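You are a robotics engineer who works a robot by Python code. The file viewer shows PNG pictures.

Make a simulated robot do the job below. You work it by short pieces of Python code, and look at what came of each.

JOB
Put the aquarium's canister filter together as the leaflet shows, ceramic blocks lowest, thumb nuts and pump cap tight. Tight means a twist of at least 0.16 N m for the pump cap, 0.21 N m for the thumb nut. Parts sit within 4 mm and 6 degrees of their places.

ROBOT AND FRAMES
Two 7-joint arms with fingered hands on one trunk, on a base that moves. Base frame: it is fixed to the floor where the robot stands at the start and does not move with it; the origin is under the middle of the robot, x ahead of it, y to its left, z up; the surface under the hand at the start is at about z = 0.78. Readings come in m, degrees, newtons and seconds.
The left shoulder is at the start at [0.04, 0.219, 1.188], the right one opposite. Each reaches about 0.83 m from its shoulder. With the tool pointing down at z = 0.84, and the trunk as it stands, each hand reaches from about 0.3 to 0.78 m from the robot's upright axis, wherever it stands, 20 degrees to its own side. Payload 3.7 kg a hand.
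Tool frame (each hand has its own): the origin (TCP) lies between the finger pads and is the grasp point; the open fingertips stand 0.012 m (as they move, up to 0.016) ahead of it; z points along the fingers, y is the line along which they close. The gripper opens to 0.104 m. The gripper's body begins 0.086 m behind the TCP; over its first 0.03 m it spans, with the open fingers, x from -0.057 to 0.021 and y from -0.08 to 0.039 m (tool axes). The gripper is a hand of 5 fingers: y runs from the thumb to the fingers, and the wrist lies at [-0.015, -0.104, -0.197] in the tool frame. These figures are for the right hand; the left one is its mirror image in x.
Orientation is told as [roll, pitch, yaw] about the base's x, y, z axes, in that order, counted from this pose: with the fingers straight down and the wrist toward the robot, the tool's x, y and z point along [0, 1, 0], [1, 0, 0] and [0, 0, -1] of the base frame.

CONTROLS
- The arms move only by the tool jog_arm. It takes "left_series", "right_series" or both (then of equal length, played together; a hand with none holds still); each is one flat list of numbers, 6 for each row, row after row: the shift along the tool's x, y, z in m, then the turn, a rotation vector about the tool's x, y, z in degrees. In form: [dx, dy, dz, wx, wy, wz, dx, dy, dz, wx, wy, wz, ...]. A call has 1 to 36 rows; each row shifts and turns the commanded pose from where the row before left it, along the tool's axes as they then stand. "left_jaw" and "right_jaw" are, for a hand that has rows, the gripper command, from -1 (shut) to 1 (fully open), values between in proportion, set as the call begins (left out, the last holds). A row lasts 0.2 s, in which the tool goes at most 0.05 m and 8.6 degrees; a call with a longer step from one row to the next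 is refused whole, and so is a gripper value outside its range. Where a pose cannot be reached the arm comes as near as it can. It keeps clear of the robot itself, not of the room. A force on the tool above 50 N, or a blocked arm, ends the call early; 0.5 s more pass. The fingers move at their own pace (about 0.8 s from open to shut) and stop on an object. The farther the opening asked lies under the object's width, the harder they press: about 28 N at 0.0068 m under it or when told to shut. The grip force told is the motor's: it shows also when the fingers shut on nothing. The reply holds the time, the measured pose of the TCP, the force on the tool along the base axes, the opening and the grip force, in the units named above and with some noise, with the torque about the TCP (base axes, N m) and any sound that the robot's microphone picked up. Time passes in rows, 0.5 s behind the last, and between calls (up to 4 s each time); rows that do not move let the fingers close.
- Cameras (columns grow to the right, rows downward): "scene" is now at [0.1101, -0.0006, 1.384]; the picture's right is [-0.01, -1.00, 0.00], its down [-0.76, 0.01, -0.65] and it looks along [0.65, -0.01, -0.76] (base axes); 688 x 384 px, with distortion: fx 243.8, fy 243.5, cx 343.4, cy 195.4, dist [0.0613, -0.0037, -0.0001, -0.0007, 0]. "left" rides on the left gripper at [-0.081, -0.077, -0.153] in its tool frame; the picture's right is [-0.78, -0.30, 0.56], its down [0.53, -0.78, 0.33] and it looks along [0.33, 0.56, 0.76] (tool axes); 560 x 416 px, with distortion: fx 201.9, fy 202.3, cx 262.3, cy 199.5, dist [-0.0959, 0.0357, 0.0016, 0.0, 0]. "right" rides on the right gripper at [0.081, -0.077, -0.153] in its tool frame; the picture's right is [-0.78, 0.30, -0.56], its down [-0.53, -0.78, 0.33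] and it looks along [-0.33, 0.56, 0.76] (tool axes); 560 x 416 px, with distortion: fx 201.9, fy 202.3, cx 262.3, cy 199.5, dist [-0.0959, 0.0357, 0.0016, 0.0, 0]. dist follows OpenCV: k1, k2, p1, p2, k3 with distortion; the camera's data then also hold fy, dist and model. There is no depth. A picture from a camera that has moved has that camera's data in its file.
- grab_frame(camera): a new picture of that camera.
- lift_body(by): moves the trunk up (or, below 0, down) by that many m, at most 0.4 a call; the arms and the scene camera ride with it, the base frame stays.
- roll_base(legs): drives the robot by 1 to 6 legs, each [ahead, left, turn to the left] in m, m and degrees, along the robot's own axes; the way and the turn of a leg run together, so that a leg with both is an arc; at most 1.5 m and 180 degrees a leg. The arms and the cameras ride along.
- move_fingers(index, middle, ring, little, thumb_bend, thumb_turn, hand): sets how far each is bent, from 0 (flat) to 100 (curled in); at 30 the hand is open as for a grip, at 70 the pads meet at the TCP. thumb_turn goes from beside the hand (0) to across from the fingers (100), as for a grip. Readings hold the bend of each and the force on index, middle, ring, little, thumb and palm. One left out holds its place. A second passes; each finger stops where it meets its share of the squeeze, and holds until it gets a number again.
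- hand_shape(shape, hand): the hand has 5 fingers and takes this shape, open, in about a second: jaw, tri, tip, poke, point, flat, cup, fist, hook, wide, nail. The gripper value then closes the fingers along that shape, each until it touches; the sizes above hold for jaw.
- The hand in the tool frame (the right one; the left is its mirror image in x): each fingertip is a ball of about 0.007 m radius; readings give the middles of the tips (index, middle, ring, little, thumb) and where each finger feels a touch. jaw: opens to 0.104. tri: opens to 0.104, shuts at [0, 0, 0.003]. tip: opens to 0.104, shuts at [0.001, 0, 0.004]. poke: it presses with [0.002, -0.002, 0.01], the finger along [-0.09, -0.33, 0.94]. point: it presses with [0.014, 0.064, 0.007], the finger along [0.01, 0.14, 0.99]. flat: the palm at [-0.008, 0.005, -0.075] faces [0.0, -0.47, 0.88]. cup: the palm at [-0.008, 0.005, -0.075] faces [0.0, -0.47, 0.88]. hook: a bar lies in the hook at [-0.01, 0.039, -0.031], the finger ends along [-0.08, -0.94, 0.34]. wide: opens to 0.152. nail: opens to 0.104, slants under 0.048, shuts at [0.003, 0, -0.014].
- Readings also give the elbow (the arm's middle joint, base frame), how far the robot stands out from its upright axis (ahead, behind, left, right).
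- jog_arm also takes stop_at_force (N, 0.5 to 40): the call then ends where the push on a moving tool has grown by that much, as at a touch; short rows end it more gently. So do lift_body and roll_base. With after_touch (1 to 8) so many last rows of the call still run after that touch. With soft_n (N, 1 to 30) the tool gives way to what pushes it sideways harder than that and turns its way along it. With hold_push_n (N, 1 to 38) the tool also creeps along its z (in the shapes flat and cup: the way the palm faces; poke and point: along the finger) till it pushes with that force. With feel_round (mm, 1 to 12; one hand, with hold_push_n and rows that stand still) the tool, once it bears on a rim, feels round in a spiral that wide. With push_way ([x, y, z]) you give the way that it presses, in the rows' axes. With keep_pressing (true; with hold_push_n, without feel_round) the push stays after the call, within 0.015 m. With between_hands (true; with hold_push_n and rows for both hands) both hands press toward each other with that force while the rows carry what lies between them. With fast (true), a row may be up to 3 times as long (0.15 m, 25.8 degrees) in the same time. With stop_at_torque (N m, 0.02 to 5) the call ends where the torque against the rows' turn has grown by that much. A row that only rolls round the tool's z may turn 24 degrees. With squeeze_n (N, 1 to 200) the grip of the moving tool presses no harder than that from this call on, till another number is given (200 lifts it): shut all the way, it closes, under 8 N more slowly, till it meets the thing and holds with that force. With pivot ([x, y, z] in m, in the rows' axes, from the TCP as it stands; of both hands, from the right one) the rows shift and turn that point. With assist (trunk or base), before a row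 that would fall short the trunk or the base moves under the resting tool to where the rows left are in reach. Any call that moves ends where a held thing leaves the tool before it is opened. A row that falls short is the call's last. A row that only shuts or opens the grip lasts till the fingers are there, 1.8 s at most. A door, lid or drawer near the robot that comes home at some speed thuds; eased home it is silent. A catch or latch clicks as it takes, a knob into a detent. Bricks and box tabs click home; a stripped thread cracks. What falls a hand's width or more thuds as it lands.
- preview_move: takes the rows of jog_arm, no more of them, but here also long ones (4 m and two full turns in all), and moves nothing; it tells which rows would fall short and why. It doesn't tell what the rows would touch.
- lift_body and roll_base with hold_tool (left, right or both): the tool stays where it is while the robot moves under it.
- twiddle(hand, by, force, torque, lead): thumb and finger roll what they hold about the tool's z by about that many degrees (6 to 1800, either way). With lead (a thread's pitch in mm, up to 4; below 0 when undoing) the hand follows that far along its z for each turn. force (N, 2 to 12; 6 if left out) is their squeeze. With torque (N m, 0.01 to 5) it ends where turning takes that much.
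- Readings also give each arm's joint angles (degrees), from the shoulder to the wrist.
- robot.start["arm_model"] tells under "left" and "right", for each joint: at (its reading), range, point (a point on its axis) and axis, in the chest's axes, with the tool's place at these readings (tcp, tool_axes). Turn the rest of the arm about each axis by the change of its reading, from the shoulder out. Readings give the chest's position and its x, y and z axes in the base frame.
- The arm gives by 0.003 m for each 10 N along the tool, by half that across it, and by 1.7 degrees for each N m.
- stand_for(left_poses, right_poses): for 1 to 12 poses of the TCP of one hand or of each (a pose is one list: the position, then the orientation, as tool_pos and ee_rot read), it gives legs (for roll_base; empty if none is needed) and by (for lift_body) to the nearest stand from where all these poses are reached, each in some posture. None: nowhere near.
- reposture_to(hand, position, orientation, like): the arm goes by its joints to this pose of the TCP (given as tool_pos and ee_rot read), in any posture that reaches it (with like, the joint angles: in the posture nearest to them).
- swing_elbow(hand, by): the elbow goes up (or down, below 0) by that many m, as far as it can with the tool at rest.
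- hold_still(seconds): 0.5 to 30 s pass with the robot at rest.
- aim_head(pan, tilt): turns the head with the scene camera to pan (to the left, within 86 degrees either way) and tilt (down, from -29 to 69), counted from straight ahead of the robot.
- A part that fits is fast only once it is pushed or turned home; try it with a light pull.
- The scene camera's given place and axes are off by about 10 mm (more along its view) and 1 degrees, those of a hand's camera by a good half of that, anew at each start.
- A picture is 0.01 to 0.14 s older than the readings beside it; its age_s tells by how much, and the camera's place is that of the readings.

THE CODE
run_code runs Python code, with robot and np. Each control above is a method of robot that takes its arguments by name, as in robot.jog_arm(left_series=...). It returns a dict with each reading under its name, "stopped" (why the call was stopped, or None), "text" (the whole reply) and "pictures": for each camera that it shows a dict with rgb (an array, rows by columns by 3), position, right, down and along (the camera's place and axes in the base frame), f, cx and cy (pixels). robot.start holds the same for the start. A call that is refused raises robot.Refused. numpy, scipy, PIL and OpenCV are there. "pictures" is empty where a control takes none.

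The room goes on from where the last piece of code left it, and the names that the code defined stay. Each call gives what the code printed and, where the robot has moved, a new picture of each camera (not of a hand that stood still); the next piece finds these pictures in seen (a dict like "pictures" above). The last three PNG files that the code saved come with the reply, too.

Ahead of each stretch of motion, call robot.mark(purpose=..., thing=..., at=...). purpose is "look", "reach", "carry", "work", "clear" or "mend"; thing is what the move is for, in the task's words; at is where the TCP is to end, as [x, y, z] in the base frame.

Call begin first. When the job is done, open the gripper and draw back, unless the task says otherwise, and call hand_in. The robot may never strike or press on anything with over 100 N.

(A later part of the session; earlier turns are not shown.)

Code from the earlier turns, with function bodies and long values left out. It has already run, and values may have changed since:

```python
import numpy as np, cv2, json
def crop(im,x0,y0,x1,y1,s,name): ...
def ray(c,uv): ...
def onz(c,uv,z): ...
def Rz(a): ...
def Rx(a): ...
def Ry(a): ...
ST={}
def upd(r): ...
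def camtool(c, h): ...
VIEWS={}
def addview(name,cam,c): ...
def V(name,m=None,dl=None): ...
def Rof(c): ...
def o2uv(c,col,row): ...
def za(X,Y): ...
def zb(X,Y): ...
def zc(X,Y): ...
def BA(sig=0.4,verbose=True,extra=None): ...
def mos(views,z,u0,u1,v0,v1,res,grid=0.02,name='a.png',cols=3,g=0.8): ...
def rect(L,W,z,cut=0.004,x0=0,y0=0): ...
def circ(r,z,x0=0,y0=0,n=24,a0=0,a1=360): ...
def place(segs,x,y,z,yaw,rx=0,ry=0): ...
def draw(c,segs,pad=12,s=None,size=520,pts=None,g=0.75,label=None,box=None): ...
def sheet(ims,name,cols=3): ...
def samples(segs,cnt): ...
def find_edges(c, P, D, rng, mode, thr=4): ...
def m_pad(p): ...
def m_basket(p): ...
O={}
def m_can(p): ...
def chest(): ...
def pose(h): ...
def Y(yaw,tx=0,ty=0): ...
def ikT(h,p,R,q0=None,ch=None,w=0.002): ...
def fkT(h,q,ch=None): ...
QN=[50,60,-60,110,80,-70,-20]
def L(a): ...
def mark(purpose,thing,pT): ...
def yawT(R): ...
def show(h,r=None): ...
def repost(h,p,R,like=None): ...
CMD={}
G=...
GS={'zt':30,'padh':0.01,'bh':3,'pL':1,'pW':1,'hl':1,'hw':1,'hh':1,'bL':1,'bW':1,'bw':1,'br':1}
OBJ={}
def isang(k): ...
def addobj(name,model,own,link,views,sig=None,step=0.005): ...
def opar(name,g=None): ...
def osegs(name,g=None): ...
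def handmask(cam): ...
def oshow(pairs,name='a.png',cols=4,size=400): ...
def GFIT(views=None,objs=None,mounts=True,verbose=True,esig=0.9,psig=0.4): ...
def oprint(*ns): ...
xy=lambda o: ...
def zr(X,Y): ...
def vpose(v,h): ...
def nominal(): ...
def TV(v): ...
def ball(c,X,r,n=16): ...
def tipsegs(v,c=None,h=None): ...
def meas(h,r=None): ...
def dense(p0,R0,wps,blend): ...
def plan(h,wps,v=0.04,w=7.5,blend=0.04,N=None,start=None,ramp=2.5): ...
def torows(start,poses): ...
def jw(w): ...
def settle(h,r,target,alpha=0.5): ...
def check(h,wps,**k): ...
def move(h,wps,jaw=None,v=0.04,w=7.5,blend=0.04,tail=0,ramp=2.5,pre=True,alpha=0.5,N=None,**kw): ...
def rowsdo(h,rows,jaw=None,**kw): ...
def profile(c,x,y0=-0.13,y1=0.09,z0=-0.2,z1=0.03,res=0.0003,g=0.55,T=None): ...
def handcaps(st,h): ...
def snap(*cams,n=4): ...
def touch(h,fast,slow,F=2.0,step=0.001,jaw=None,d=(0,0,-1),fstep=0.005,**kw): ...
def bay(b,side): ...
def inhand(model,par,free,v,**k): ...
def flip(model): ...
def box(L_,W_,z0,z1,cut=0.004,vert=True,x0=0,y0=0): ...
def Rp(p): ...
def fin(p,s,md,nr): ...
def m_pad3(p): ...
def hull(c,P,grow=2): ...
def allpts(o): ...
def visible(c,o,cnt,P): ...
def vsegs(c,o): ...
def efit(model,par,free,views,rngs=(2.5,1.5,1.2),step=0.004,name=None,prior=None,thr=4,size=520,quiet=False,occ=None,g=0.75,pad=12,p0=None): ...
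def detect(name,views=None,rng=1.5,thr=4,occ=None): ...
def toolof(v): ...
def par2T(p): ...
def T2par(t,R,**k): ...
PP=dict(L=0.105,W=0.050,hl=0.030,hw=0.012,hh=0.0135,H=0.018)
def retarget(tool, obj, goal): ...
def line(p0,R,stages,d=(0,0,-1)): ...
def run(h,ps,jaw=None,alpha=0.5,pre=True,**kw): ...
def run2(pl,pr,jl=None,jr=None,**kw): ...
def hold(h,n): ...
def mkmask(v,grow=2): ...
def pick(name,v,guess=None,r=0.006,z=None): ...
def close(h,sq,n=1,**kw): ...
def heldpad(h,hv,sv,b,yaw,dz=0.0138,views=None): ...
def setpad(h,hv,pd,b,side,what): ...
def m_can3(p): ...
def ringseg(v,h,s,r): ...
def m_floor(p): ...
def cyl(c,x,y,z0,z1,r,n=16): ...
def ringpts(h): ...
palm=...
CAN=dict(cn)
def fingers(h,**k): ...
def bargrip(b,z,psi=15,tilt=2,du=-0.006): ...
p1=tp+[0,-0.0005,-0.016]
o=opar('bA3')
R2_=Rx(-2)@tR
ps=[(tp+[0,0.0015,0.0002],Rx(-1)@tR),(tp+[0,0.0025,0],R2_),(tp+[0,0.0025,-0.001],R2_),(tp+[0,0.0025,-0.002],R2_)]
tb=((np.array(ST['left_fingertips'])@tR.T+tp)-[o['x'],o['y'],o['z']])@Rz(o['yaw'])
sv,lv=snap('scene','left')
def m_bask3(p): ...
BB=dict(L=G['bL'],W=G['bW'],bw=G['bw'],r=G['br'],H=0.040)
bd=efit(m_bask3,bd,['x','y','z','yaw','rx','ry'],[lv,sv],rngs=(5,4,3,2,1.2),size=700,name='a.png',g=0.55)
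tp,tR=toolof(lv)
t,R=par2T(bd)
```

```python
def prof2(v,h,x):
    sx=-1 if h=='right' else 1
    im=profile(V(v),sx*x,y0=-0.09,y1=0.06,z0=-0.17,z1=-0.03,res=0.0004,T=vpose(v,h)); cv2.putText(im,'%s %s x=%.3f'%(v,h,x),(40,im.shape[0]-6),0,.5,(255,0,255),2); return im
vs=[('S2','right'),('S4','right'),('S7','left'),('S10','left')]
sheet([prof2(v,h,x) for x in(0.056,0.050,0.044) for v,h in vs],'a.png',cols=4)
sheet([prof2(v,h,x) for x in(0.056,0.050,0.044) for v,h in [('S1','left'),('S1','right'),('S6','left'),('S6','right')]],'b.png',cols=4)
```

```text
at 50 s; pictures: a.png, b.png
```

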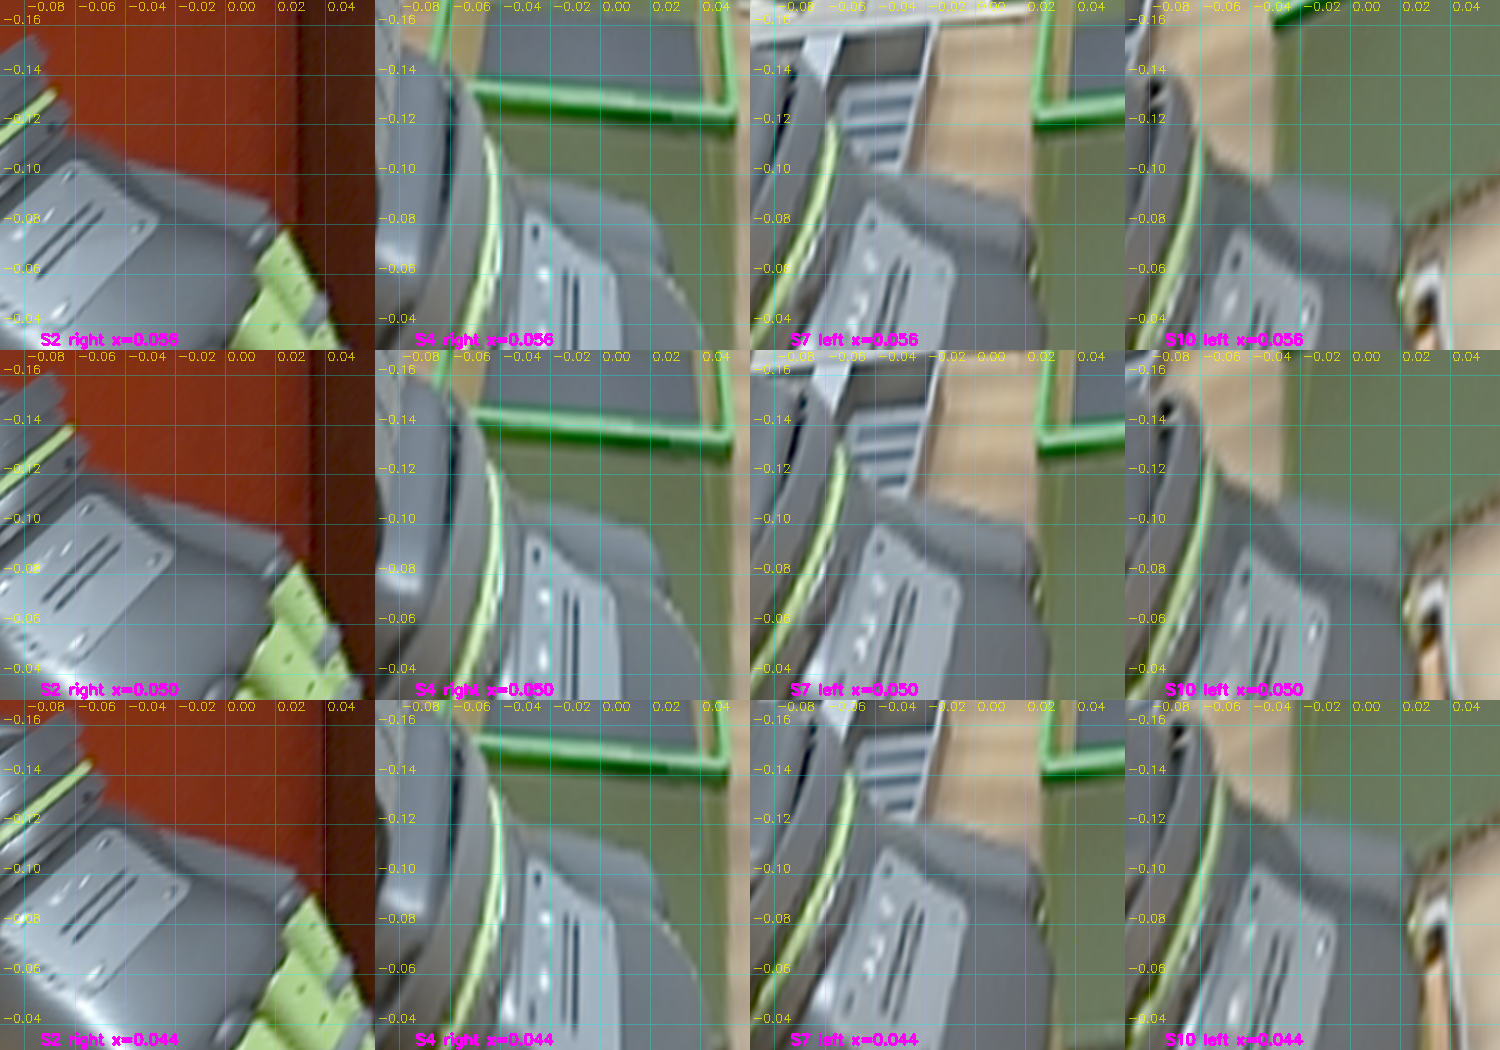

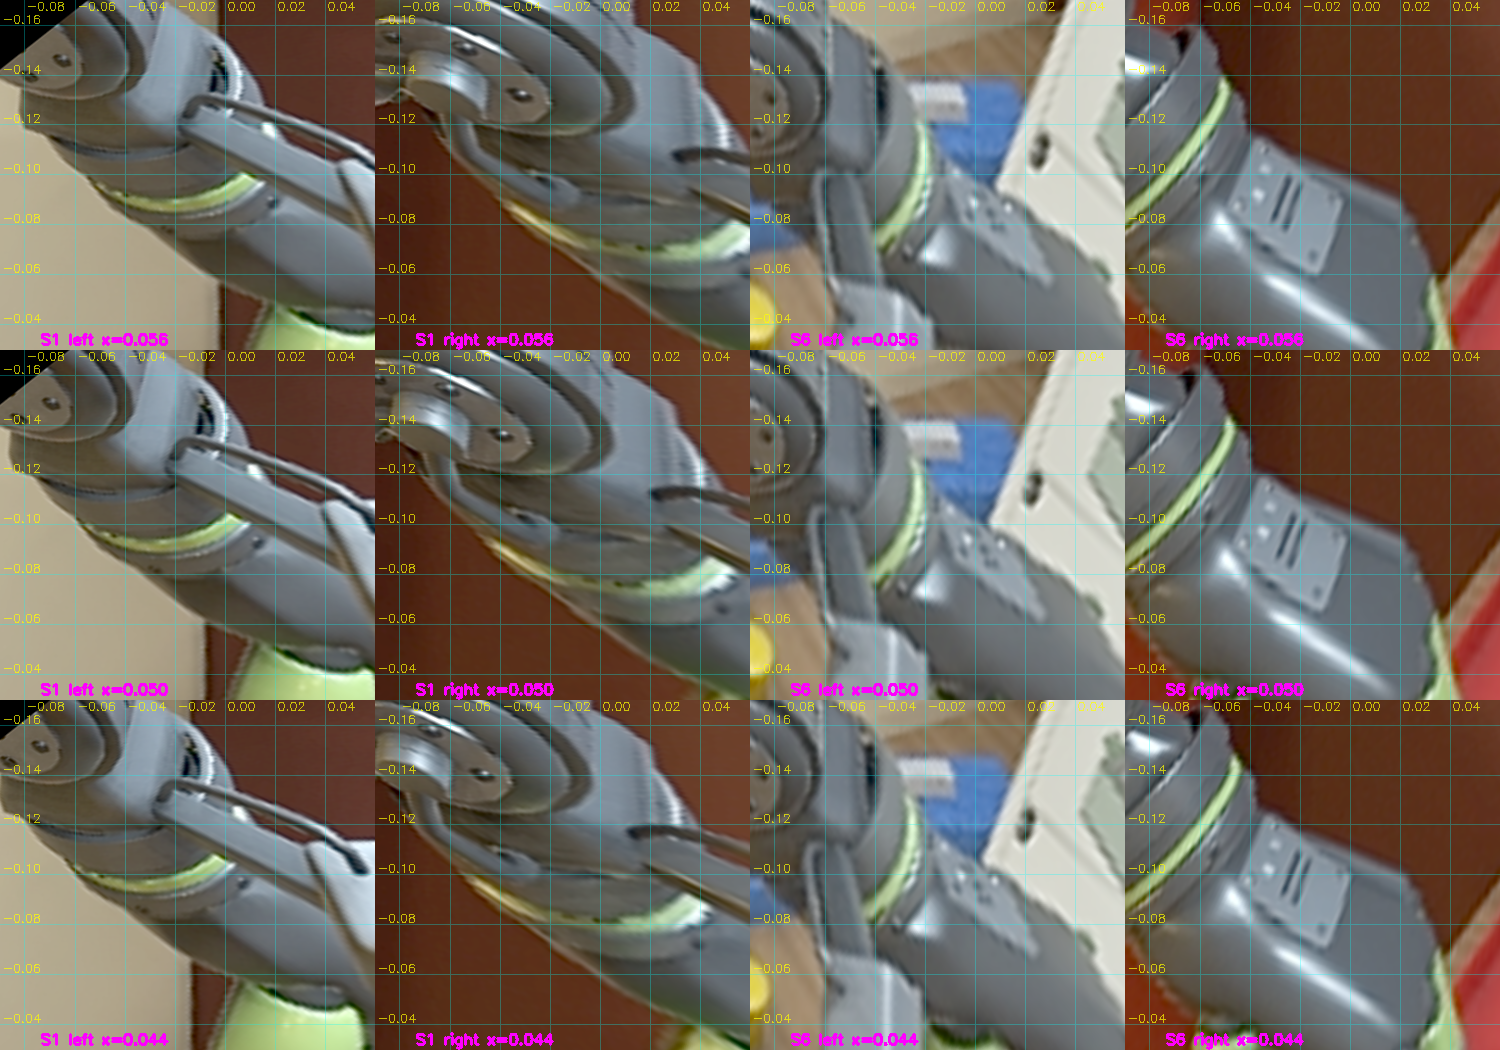

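```python
CMD['left']=(tp,tR); held=par2T(bd)
def goal(z,du=0,dv=0,ry=0,rx=0): return (np.array([CAN['x']+du,CAN['y']+dv,z]),Rz(CAN['yaw'])@Ry(ry)@Rx(rx))
w1=retarget(CMD['left'],held,(np.array([0.578,0.165,1.015]),Rz(3)))
w2=retarget(CMD['left'],held,goal(1.015)); w3=retarget(CMD['left'],held,goal(0.988))
print(w3[0],yawT(w3[1]))
mark('carry','basket with the ceramic blocks',retarget(CMD['left'],held,goal(0.831))[0])
r=move('left',[(tp+[0,0,0.03],tR,0.015),(w1[0],w1[1],0.045),(w2[0],w2[1],0.02),w3],v=0.028,ramp=3.5)
sv,lv,rv=snap('scene','left','right')
bd2=efit(m_bask3,T2par(*retarget(held,(tp,tR),toolof(lv)),**BB),['x','y','z','yaw','rx','ry'],[lv,sv,rv],rngs=(4,3,2,1.2),size=520,g=0.55)
sheet(efit.ims+[draw(V(v),m_can3(CAN)[0],g=0.55) for v in(lv,sv,rv)],'a.png')
```

```text
[0.72410274 0.12806813 0.98675889] [  -2.    -0.7 -117. ]
left t 54.1 p [0.7236 0.1275 0.987 ] rpy [  -1.8   -0.8 -116.9] F [-0.4  0.6 -2.6] M [-0.01  0.02 -0.02] w 0.0205 g 21.5 ff [10.2, 5.5, 6.1, 0.1, 21.7, 0.1] bend [61.0, 70.0, 73.0, 70.0, 66.0, 98.0]
   q [73.0, 13.4, -61.8, 74.0, 100.5, -89.9, -58.1] elbow [0.605 0.43  1.104] chest [0.2641 0.153  1.1871] stopped: None
    left_touch : [[-0.0092, 0.0148, 0.0041], [0.009, 0.0054, 0.002], [0.0221, -0.0014, 0.0005], None, [-0.0038, -0.0115, 0.0038]]
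    left joints allow a turn about the tool's z of : [100.0, -230.0]
   err mm [-0.3 -0.7  0.5] deg [-0.18 -0.13  0.16]
views ['S11', 'L9', 'R8']
{'x': (0.7279, 0.1), 'y': (0.1308, 0.08), 'z': (0.9901, 0.1), 'yaw': (1.64, 0.12), 'rx': (-2.38, 0.11), 'ry': (2.15, 0.14)} med 0.48 n 346
at 54 s; pictures: scene, left, a.png
```

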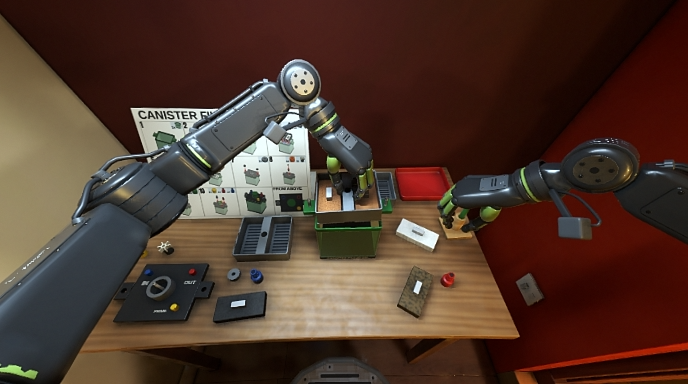

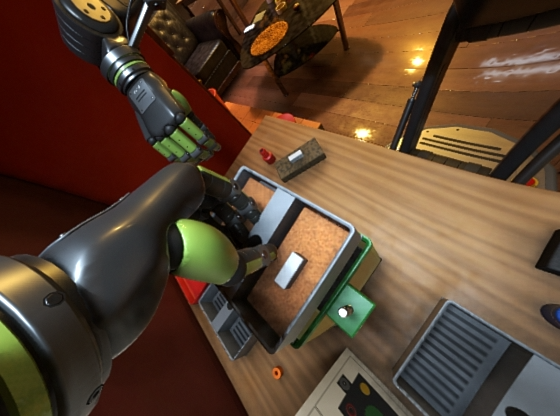

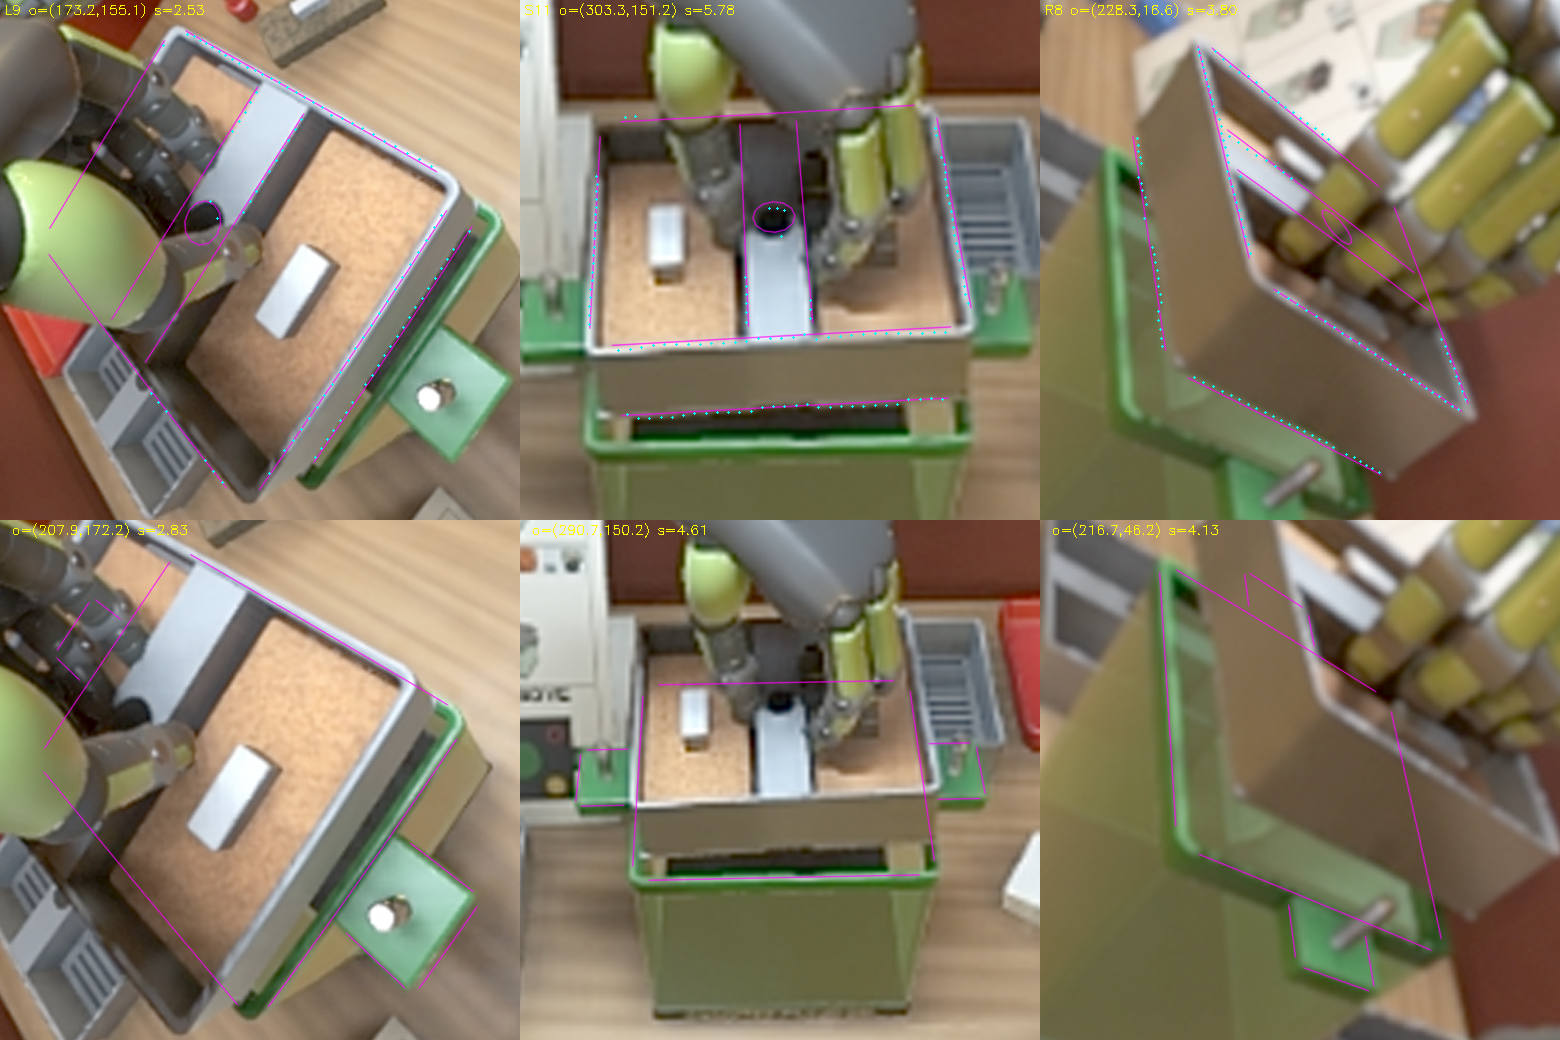

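```python
G.update(cL=CAN['L'],cW=CAN['W'],cll=CAN['ll'],cly=CAN['ly'],cz=CAN['z']); GS.update(cL=2,cW=2,cll=2,cly=2,cz=3)
CLINK=dict(z='cz',L='cL',W='cW',ll='cll',ly='cly',lz=0.)
addobj('can',m_can3,xy(CAN),CLINK,['S1','S6','L1','R1','R7','S0','R2'])
detect('can',rng=1.5)
HB=dict(L='bL',W='bW',bw='bw',r='br',H=0.040)
six=lambda p:{k:p[k] for k in('x','y','z','yaw','rx','ry')}
addobj('hA',m_bask3,six(bd2),HB,[lv,sv,rv])
for rg in(2.5,1.5,1.2):
    detect('hA',rng=rg); detect('can',[lv,sv,rv],rng=rg,occ=[allpts(osegs('hA'))]); detect('bB',[lv,sv],rng=rg); detect('white',[sv,rv],rng=rg); GFIT(verbose=rg<1.3)
oprint('can','hA'); print([VIEWS[v]['dl'].round(2) for v in(lv,sv,rv)])
def oshow(pairs,name='a.png',cols=4,size=400,g=0.6):
    ims=[]
    for n,v in pairs:
        E=OBJ[n]['E'].get(v); ims.append(draw(V(v),vsegs(V(v),osegs(n)),pts=E[0][E[2]] if E else None,label=n+' '+v,size=size,g=g))
    sheet(ims,name,cols)
oshow([(n,v) for n in('hA','can') for v in(lv,sv,rv)],cols=3,size=520)
```

```text
scene [11.59 -8.52  4.29  0.87  0.25  0.37] +- [1.13 1.26 1.   0.1  0.1  0.08]
left [ 5.77 -1.82 -0.81  0.4  -0.3  -0.53] +- [0.78 0.66 0.81 0.09 0.09 0.09]
right [-1.79 -7.89  1.96  0.05 -0.74 -0.04] +- [0.78 0.68 0.89 0.09 0.09 0.08]
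med 0.13646717007147321 it 3 {'zt': (0.781, 0.7), 'padh': (0.02, 0.0), 'bh': (0.0395, 0.5), 'pL': (0.1048, 0.3), 'pW': (0.0498, 0.2), 'hl': (0.03, 0.7), 'hw': (0.0119, 0.3), 'hh': (0.0135, 0.4), 'bL': (0.1136, 0.3), 'bW': (0.1335, 0.3), 'bw': (0.0223, 0.2), 'br': (0.0079, 0.2), 'cL': (0.1234, 0.5), 'cW': (0.1435, 0.4), 'cll': (0.0355, 0.5), 'cly': (0.1021, 0.3), 'cz': (0.9325, 0.8)}
can {'x': (0.7268, 0.5), 'y': (0.13, 0.5), 'yaw': (0.92, 0.2)}
hA {'x': (0.7276, 0.6), 'y': (0.131, 0.6), 'z': (0.9879, 0.9), 'yaw': (1.96, 0.3), 'rx': (-2.73, 0.3), 'ry': (2.41, 0.4)}
[array([ 0.07,  0.32, -0.68,  0.03, -0.02,  0.  ]), array([-0.  , -0.02,  0.02,  0.  ,  0.  ,  0.  ]), array([-0.87,  0.37,  0.18,  0.02,  0.04,  0.03])]
at 54 s; pictures: a.png
```

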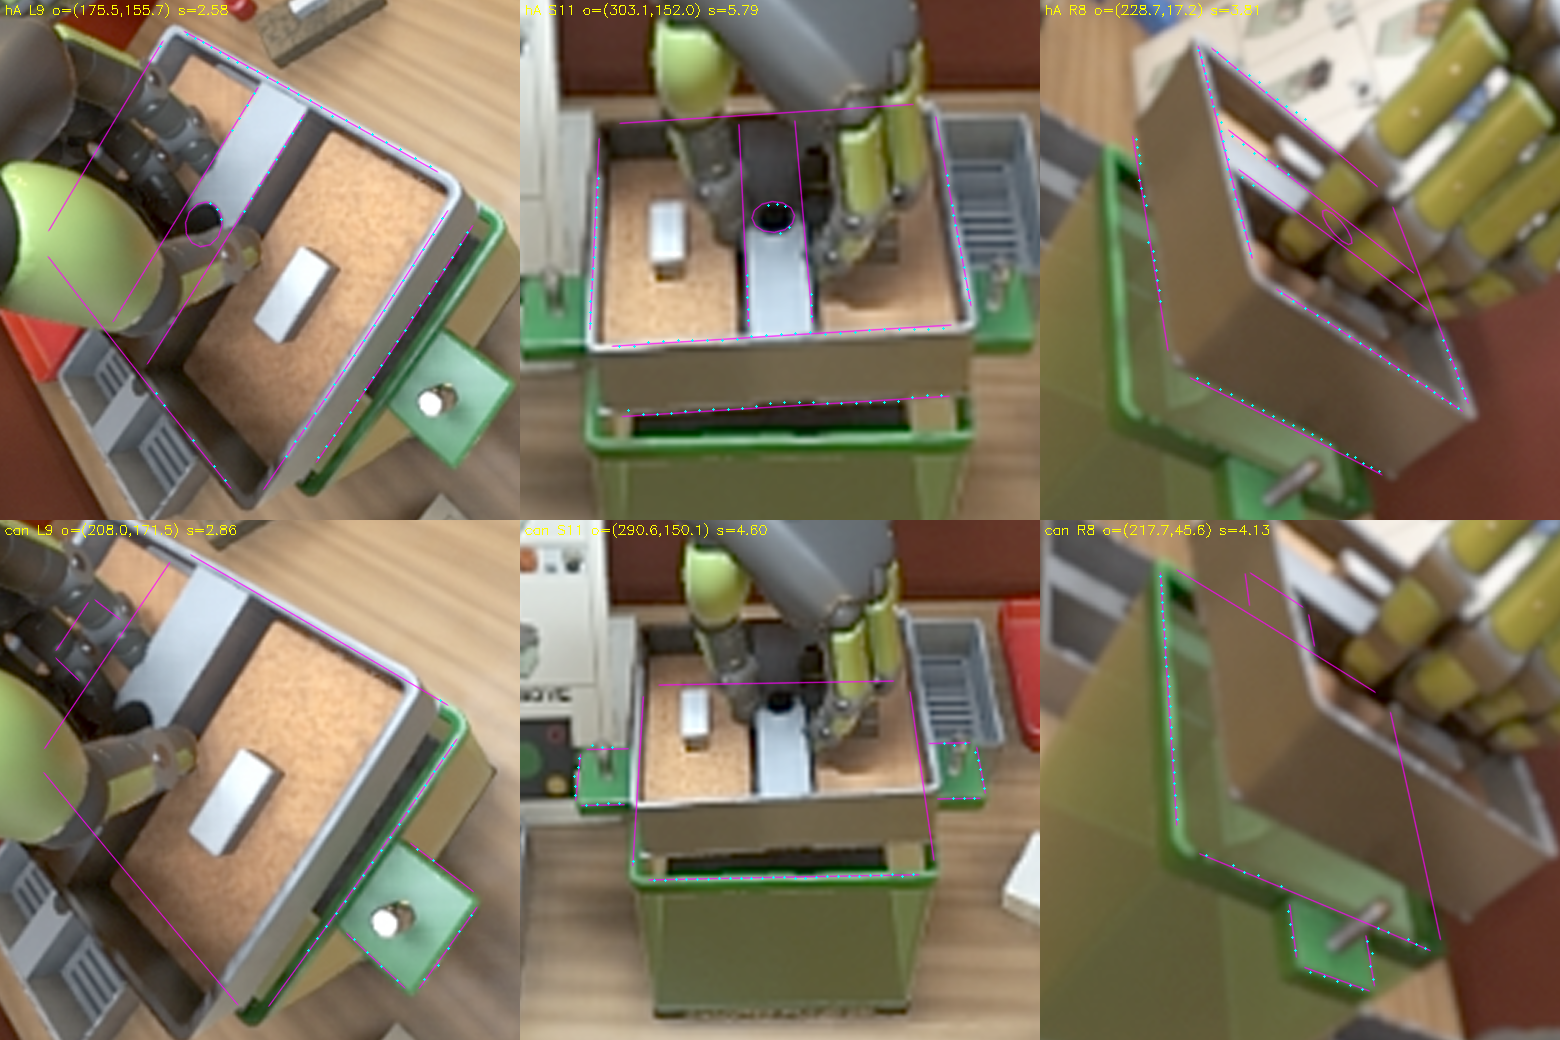

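```python
CAN.update(opar('can'))
CMD['left']=toolof(lv); held=par2T(opar('hA')); tool_h=CMD['left']
pt,Rt=retarget(tool_h,held,goal(0.982)); print(pt,yawT(Rt))
ps=plan('left',[(pt,Rt)],w=1.5,v=0.004,ramp=0)+line(pt,Rt,[(0.005,0.0025),(0.009,0.0018),(0.115,0.005)])
r=run('left',ps,stop_at_force=3.0)
sv,lv,rv=snap('scene','left','right')
print('basket top',retarget(held,tool_h,CMD['left'])[0])
crop(VIEWS[sv]['rgb'],270,140,420,280,6,'a.png');crop(VIEWS[rv]['rgb'],190,20,360,200,5,'b.png')
```

```text
[0.72337039 0.12705576 0.98171512] [  -1.     2.8 -117.9]
left t 61.2 p [0.7225 0.1277 0.8505] rpy [  -0.9    2.8 -118.3] F [ 0.7 -1.  -3.4] M [-0.03 -0.   -0.02] w 0.0205 g 21.9 ff [10.5, 5.4, 6.0, 0.1, 21.7, 0.0] bend [61.0, 70.0, 73.0, 70.0, 66.0, 98.0]
   q [62.8, 12.0, -68.9, 69.1, 91.8, -80.6, -68.6] elbow [0.584 0.422 1.048] chest [0.2643 0.1528 1.185 ] stopped: None
    left_touch : [[-0.0088, 0.0151, 0.0043], [0.008, 0.0054, 0.0032], [0.022, -0.0024, 0.001], None, [-0.0039, -0.0116, 0.0039]]
    left joints allow a turn about the tool's z of : [100.0, -150.0]
   err mm [-1.1  0.1 -1.2] deg [-0.   -0.11 -0.37]
views ['S12', 'L10', 'R9']
basket top [0.72629353 0.13000925 0.85242705]
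at 61 s; pictures: scene, left, a.png, b.png
```

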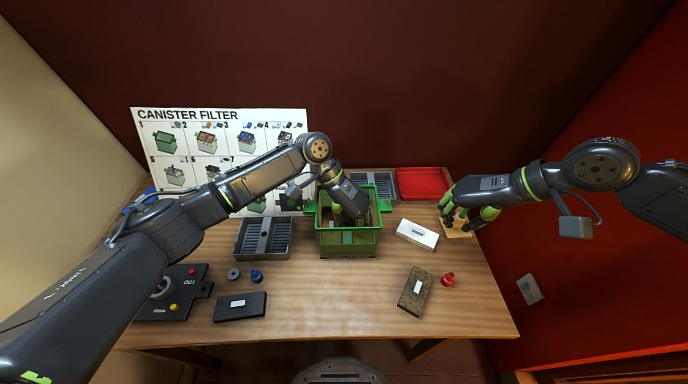

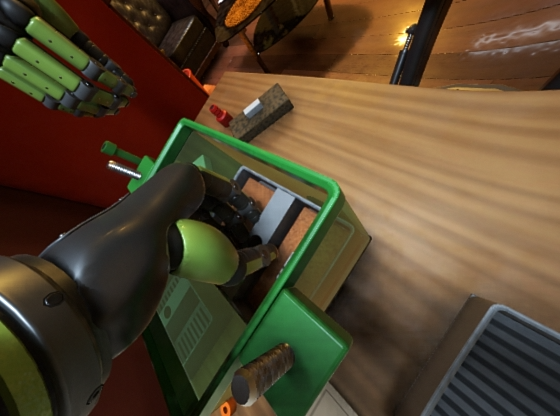

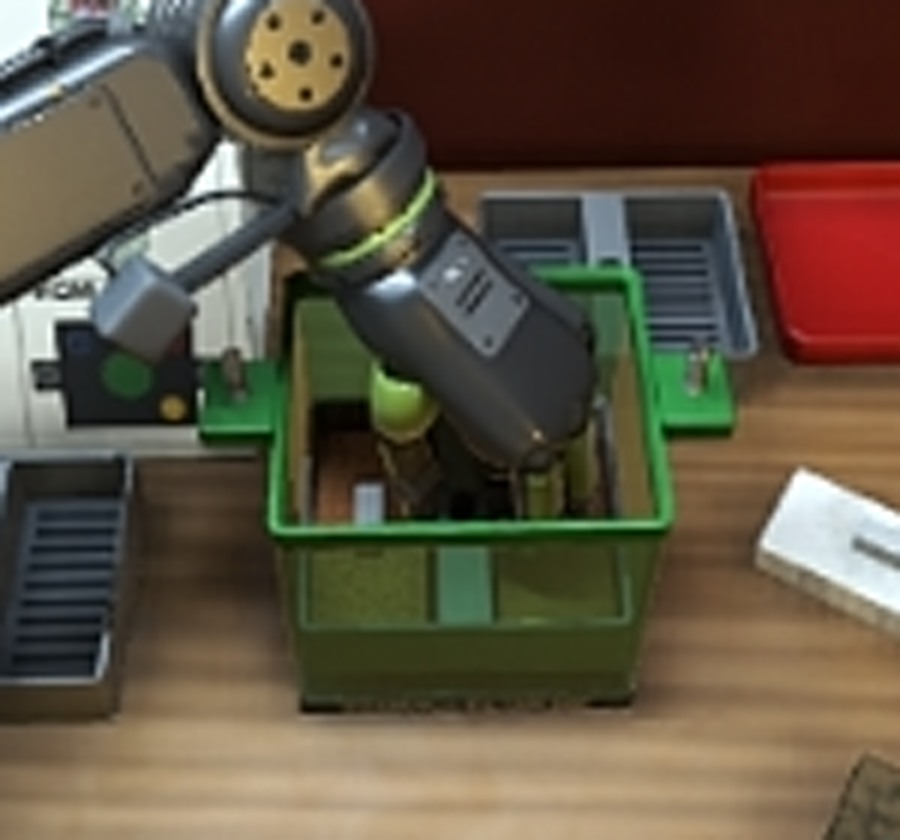

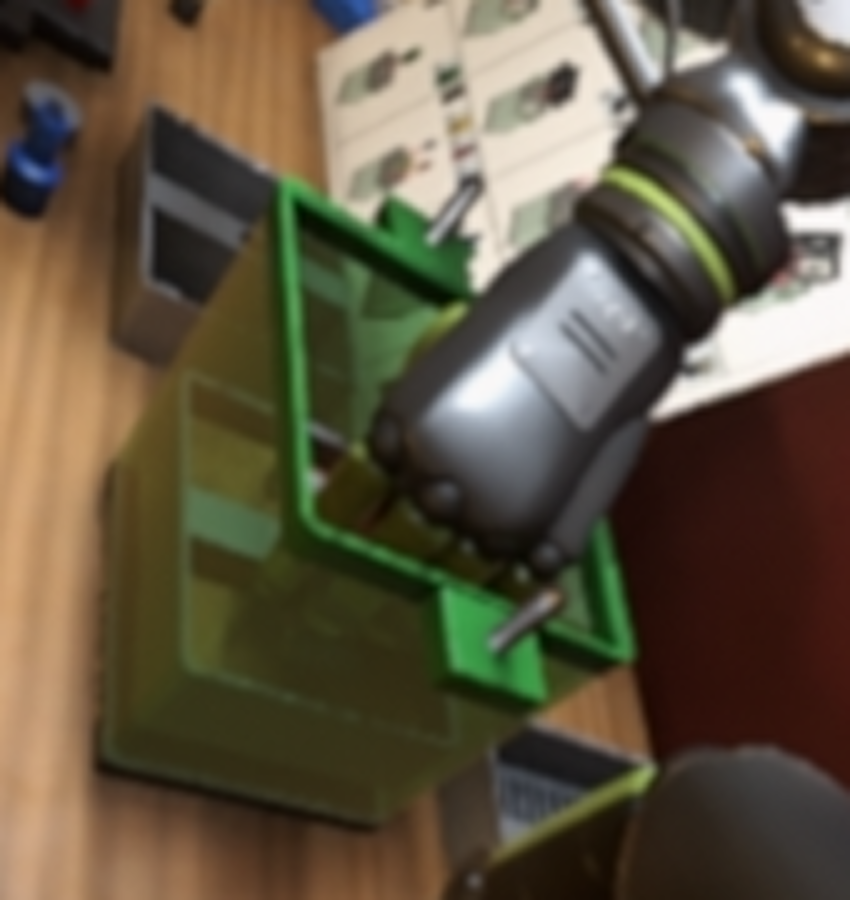

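```python
pt,Rt=CMD['left']
ps=line(pt,Rt,[(0.012,0.003),(0.018,0.0012)])
r=run('left',ps,stop_at_force=3.0)
print('basket top',retarget(held,tool_h,CMD['left'])[0])
sv,lv,rv=snap('scene','left','right')
crop(VIEWS[sv]['rgb'],270,140,420,280,6,'a.png');crop(VIEWS[rv]['rgb'],190,20,360,200,5,'b.png')
```

```text
left t 64.1 p [0.7226 0.1275 0.8331] rpy [  -0.9    2.8 -118.3] F [ 0.3 -0.9 -1.9] M [-0.    0.07  0.03] w 0.0206 g 22.0 ff [10.8, 5.9, 5.7, 0.1, 21.9, 0.1] bend [61.0, 70.0, 73.0, 70.0, 66.0, 98.0]
   q [61.3, 11.5, -69.2, 67.2, 91.0, -79.5, -70.4] elbow [0.582 0.421 1.039] chest [0.2642 0.1527 1.185 ] stopped: stopped in row 12 (left hand): the force on the tool changed by as much as was asked; the commanded pose now lies on the row's line, as far along as the tool got
    left_touch : [[-0.0088, 0.0149, 0.0036], [0.0084, 0.0056, 0.0028], [0.0222, -0.0026, 0.0018], None, [-0.0056, -0.0114, 0.003]]
    left joints allow a turn about the tool's z of : [60.0, -160.0]
    stopped in row 12 (left hand) : the force on the tool changed by as much as was asked; the commanded pose now lies on the row's line, as far along as the tool got
   err mm [ 0.5  0.3 11.3] deg [ 0.   -0.06 -0.14]
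basket top [0.72677864 0.13028969 0.83375369]
views ['S13', 'L11', 'R10']
at 64 s; pictures: scene, left, a.png, b.png
```

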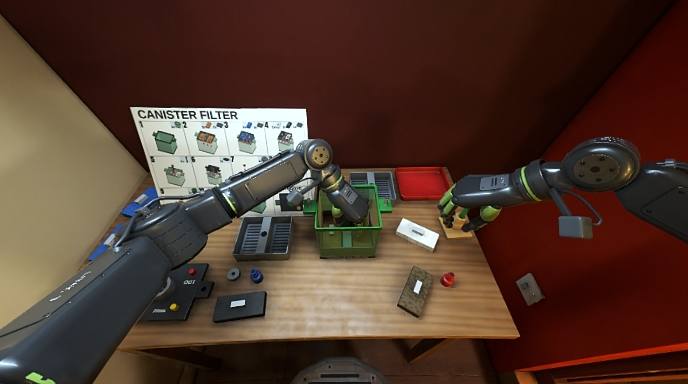

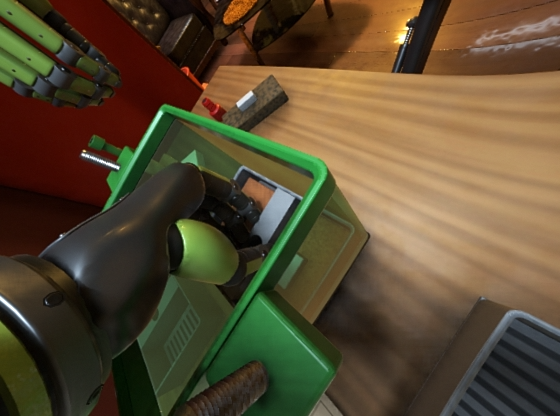

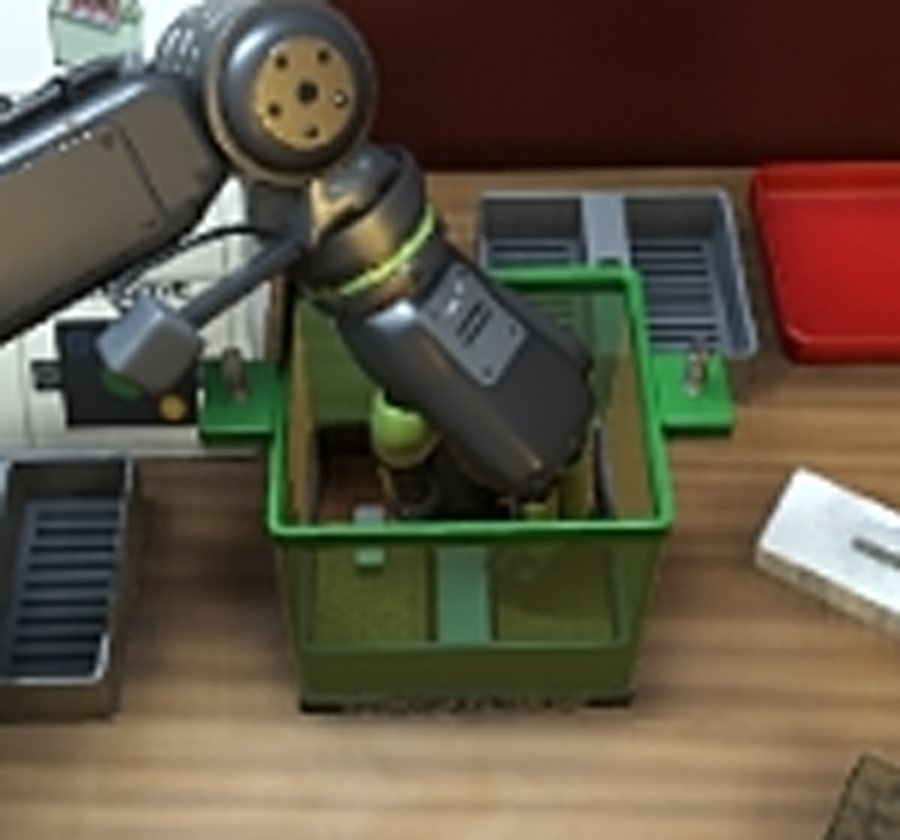

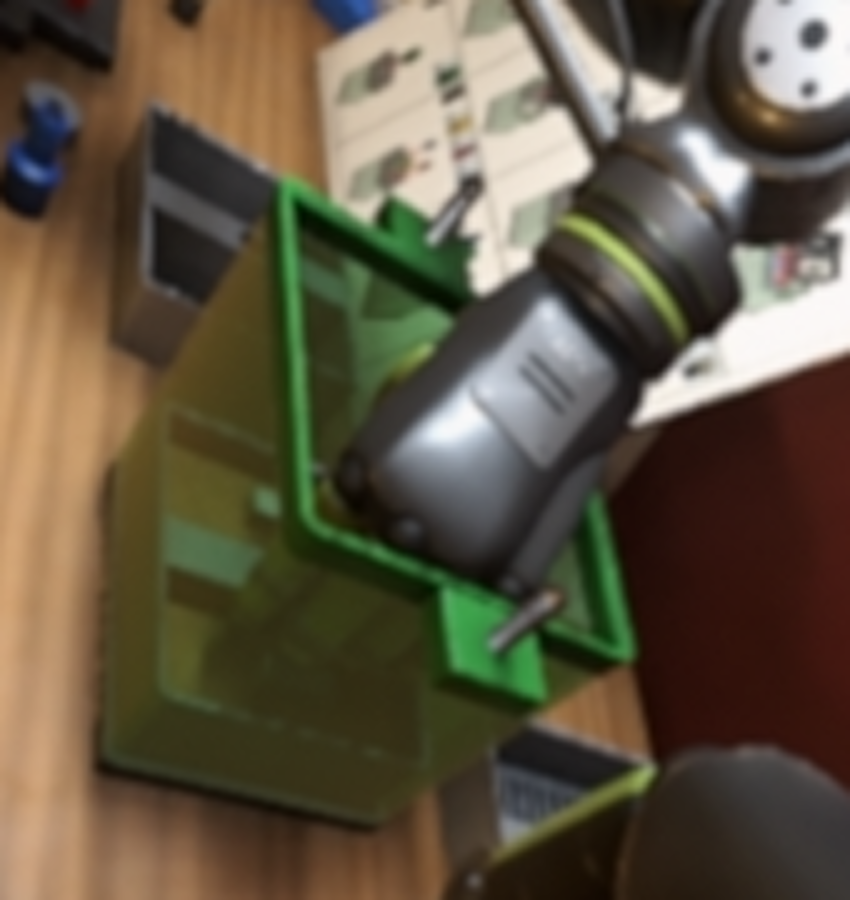

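```python
def vline(obs):
    A=[];b=[]
    for v,uv in obs:
        c=V(v); d=ray(c,uv)[0][:2]; n=np.array([-d[1],d[0]])/np.linalg.norm(d); A.append(n); b.append(n@c['position'][:2])
    x=np.linalg.lstsq(np.array(A),np.array(b),rcond=None)[0]; return x,np.array(A)@x-b
z4=lambda X,Y:np.array([160+(X+.5)/4-.5,30+(Y+.5)/4-.5])
print('room corner',vline([('S0',z4(236,0)),('S0',z4(338,285)),('S1',za(520,225)),('S1',za(640,362)),('R2',zr(1350,110)),('R2',zr(1175,248))]))
print('table corners',onz(V('S1'),[za(3,1280),zb(1248,932),zb(884,92)],0.781))
ims=[]
for n,x,y,yw,vs in(('bl1',.713,.726,-5,['S7','S0','L3']),('bl2',.845,.722,-20,['S7','S0','L0'])):
    O[n]=efit(m_pad3,dict(PP,x=x,y=y,yaw=yw,z=0.801),['x','y','yaw'],vs,rngs=(3,2,1.2),size=400); ims+=efit.ims
sheet(ims,'a.png')
for du,dz in((0.05,0),(0.06,0),(0.05,-0.06)):
    cp,cR=chest(); ch=(cp+[du,0,dz],cR); print(du,dz)
    for h,n,p,yw in(('left','bl1',(0.713,0.726,0.815),-5),('left','bl2',(0.845,0.722,0.815),-20),('left','black',(0.549,0.371,0.815),-83),('left','CL',(0.892,0.089,0.818),0),('left','CLhi',(0.892,0.089,0.90),0),('right','CR',(0.892,0.013,0.818),0),('right','C',(0.888,0.051,0.82),90),('left','B',(0.72,0.35,0.82),-90),('right','bush',(0.911,0.18,0.793),45),('left','lid',(0.587,0.555,0.815),-45),('left','cap',(0.53,0.715,0.82),0),('left','top',(0.727,0.13,1.02),-45),('right','top',(0.727,0.13,1.08),45)):
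        q,ep,er=ikT(h,p,Y(yw),QN,ch); print('  ',h,n,np.round(q),round(ep,1),round(er,1),np.round(fkT(h,q,ch)[2][3],2))
```

```text
room corner (array([1.00064397, 0.80931119]), array([-0.0011849 ,  0.00092917,  0.00085364, -0.00053222,  0.00080335, -0.00087345]))
table corners [[ 0.47811662  0.77353472  0.781     ]
 [ 0.49372427 -0.23138309  0.781     ]
 [ 1.00688265 -0.22419852  0.781     ]]
{'x': (0.715, 0.17), 'y': (0.731, 0.14), 'yaw': (-7.11, 0.27)} med 0.2 n 307
{'x': (0.8495, 0.25), 'y': (0.7288, 0.23), 'yaw': (-19.04, 0.46)} med 0.16 n 336
0.05 0
   left bl1 [-15.  62.  17.  81.  79. -52. -27.] 0.0 0.0 [0.33 0.65 1.04]
   left bl2 [ 48.  56. -41.  37.  99. -57. -59.] 0.0 0.0 [0.5  0.63 1.07]
   left black [ 32.  83. -72. 132.  85. -36. -46.] 0.0 0.0 [0.39 0.68 1.14]
   left CL [ 56.  -2. -68.  64.  18. -73.  62.] 0.0 0.0 [0.62 0.34 1.02]
   left CLhi [ 66.   1. -71.  72.  28. -82.  64.] 0.0 0.0 [0.65 0.36 1.06]
   right CR [ 48.  28. -57.  86.  25. -70.  49.] 0.0 0.0 [ 0.57 -0.2   1.  ]
   right C [ 61.  18. -58.  46.  91. -74. -74.] 0.0 0.0 [ 0.63 -0.15  1.05]
   left B [ 43.  55. -58.  99.  95. -64. -60.] 0.0 0.0 [0.49 0.62 1.05]
   right bush [ 58.   8. -67.  56.  56. -49.  -3.] 0.0 0.0 [ 0.62 -0.09  1.02]
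   left lid [ 52. 102. -96. 115. 127. -21. -71.] 0.0 0.0 [0.32 0.69 1.21]
   left cap [ 21. 113. -89. 105.  64.  16.  28.] 0.0 0.0 [0.32 0.67 1.28]
   left top [ 76.  25. -68. 118.  60. -82.  41.] 0.0 0.0 [0.64 0.49 1.12]
   right top [ 77.  29. -56. 119.  70. -90.  36.] 0.0 0.0 [ 0.63 -0.21  1.13]
0.06 0
   left bl1 [  6.  91. -42.  83. 124. -20. -38.] 0.0 0.0 [0.38 0.69 1.18]
   left bl2 [ 45.  58. -40.  41. 100. -56. -57.] 0.0 0.0 [0.5  0.63 1.07]
   left black [ 32.  84. -74. 134.  83. -34. -46.] 0.0 0.0 [0.39 0.69 1.15]
   left CL [ 56.  -0. -69.  67.  18. -75.  64.] 0.0 0.0 [0.63 0.35 1.01]
   left CLhi [ 67.   2. -73.  74.  29. -83.  67.] 0.0 0.0 [0.66 0.36 1.07]
   right CR [ 47.  29. -58.  89.  25. -71.  51.] 0.0 0.0 [ 0.58 -0.21  1.  ]
   right C [ 61.  20. -60.  51.  93. -72. -72.] 0.0 0.0 [ 0.63 -0.16  1.05]
   left B [ 41.  56. -57. 101.  95. -64. -60.] 0.0 0.0 [0.5  0.62 1.05]
   right bush [ 57.   9. -67.  60.  54. -50.  -0.] 0.0 0.0 [ 0.63 -0.1   1.02]
   left lid [  56.  103. -101.  116.  126.  -21.  -71.] 0.0 0.0 [0.32 0.68 1.21]
   left cap [ 22. 113. -91. 106.  64.  18.  27.] 0.0 0.0 [0.32 0.67 1.29]
   left top [ 74.  25. -66. 120.  59. -84.  42.] 0.0 0.0 [0.65 0.49 1.11]
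   right top [ 78.  30. -57. 121.  70. -90.  38.] 0.0 0.0 [ 0.64 -0.21  1.14]
0.05 -0.06
   left bl1 [-25.  70.  25.  86.  85. -52. -21.] 0.0 0.0 [0.33 0.67 1.03]
   left bl2 [ 51.  61. -41.  46.  96. -61. -50.] 0.0 0.0 [0.49 0.64 1.03]
   left black [ 40.  89. -69. 139.  93. -41. -44.] 0.0 0.0 [0.37 0.69 1.11]
   left CL [ 63.   1. -70.  70.  25. -80.  63.] 0.0 0.0 [0.64 0.36 0.99]
   left CLhi [ 77.   3. -76.  74.  39. -84.  67.] 0.0 0.0 [0.66 0.37 1.06]
   right CR [ 54.  30. -57.  92.  31. -77.  50.] 0.0 0.0 [ 0.59 -0.21  0.97]
   right C [ 66.  21. -59.  54.  93. -78. -67.] 0.0 0.0 [ 0.63 -0.16  1.01]
   left B [ 47.  57. -54. 104.  98. -70. -55.] 0.0 0.0 [0.5  0.63 1.01]
   right bush [ 62.  10. -66.  64.  56. -56.   2.] 0.0 0.0 [ 0.63 -0.11  0.98]
   left lid [ 58. 109. -91. 121. 121. -31. -60.] 0.0 0.0 [0.28 0.68 1.17]
   left cap [  56.  123. -100.  110.  136.  -16.  -52.] 0.0 0.0 [0.22 0.65 1.21]
   left top [ 82.  23. -62. 115.  68. -88.  41.] 0.0 0.0 [0.65 0.48 1.09]
   right top [ 87.  28. -56. 114.  78. -92.  36.] 0.0 0.0 [ 0.64 -0.2   1.12]
at 64 s; pictures: a.png
```

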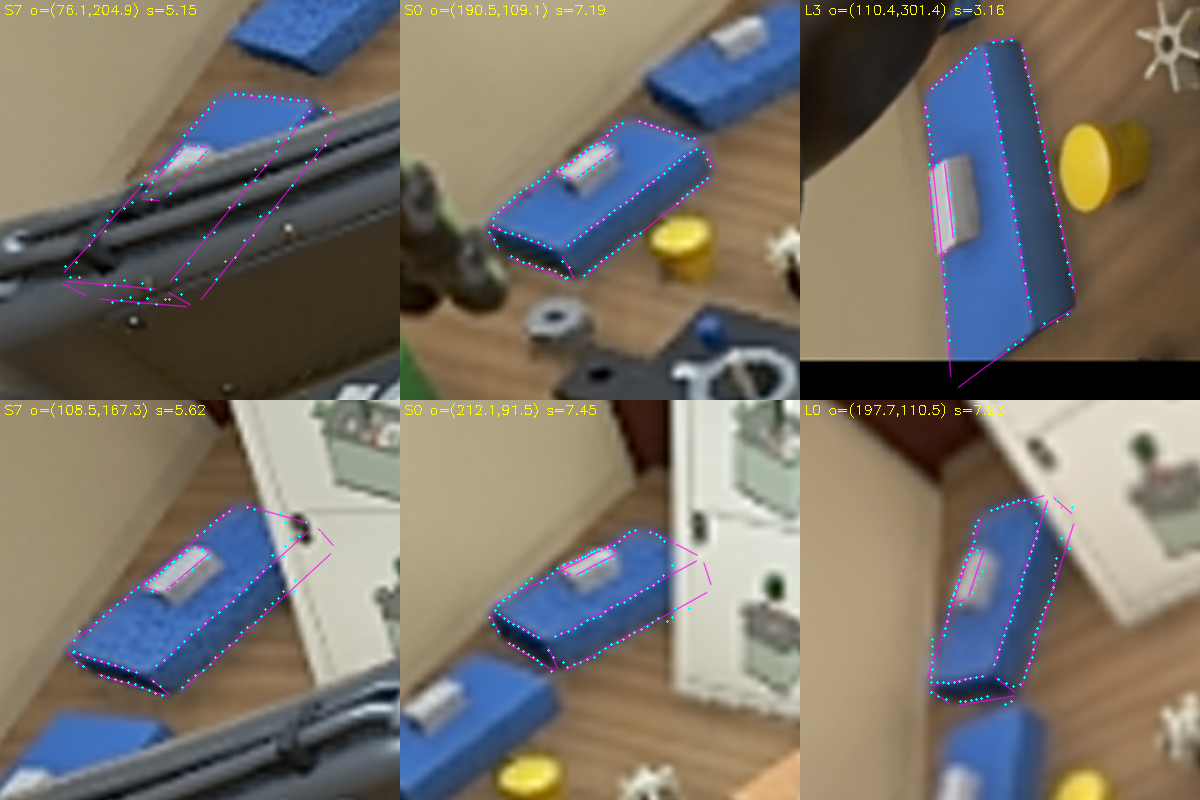

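```python
mark('clear','basket with the ceramic blocks',CMD['left'][0]+[0,0,0.15])
r=fingers('left',index=57,middle=65,ring=68,thumb_bend=61.5)
p0,R0_=CMD['left']
ps=line(p0,R0_,[(0.004,0.002),(0.008,0.008)],d=(0,0,1))
r=run('left',ps,stop_at_force=4)
```

```text
left t 65.4 p [0.723  0.1285 0.8327] rpy [  -0.8    2.8 -118.3] F [0.8 1.2 1.6] M [-0.07  0.01  0.01] w 0.0317 g 1.8 ff [0.0, 2.3, 0.0, 0.0, 1.7, 0.1] bend [56.0, 66.0, 69.0, 70.0, 63.0, 100.0]
   q [61.4, 11.5, -69.2, 67.2, 91.0, -79.5, -70.5] elbow [0.582 0.42  1.04 ] chest [0.264  0.1531 1.185 ] stopped: None
    left_mean force : [-0.04, 0.34, -0.01]
    left_touch : [None, [0.0126, 0.0313, 0.001], None, None, [0.004, -0.0146, 0.0032]]
    right_mean force : [0.17, 0.1, 0.15]
   tips [[-0.0062, 0.0257, 0.0038], [0.0111, 0.0129, 0.0029], [0.0271, 0.0086, 0.0005], [0.0425, 0.0091, -0.0122], [0.0016, -0.0204, 0.0029]]
left t 66.1 p [0.723  0.1286 0.833 ] rpy [  -0.9    2.8 -118.3] F [-0.9 -0.  -0.3] M [ 0.02  0.03 -0.04] w 0.0302 g 0.2 ff [0.0, 0.3, 0.0, 0.2, 0.0, 0.0] bend [56.0, 66.0, 69.0, 70.0, 63.0, 100.0]
   q [61.4, 11.6, -69.1, 67.2, 91.0, -79.6, -70.6] elbow [0.582 0.42  1.04 ] chest [0.264  0.1528 1.185 ] stopped: stopped in row 2 (left hand): the held thing left the tool; the commanded pose is now the measured one
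    left_touch : [None, [0.0077, 0.0095, 0.0017], None, None, None]
    left joints allow a turn about the tool's z of : [60.0, -160.0]
    stopped in row 2 (left hand) : the held thing left the tool; the commanded pose is now the measured one
   err mm [ -0.1   1.2 -11.8] deg [-0.09 -0.04 -0.04]
at 66 s; pictures: scene, left
```

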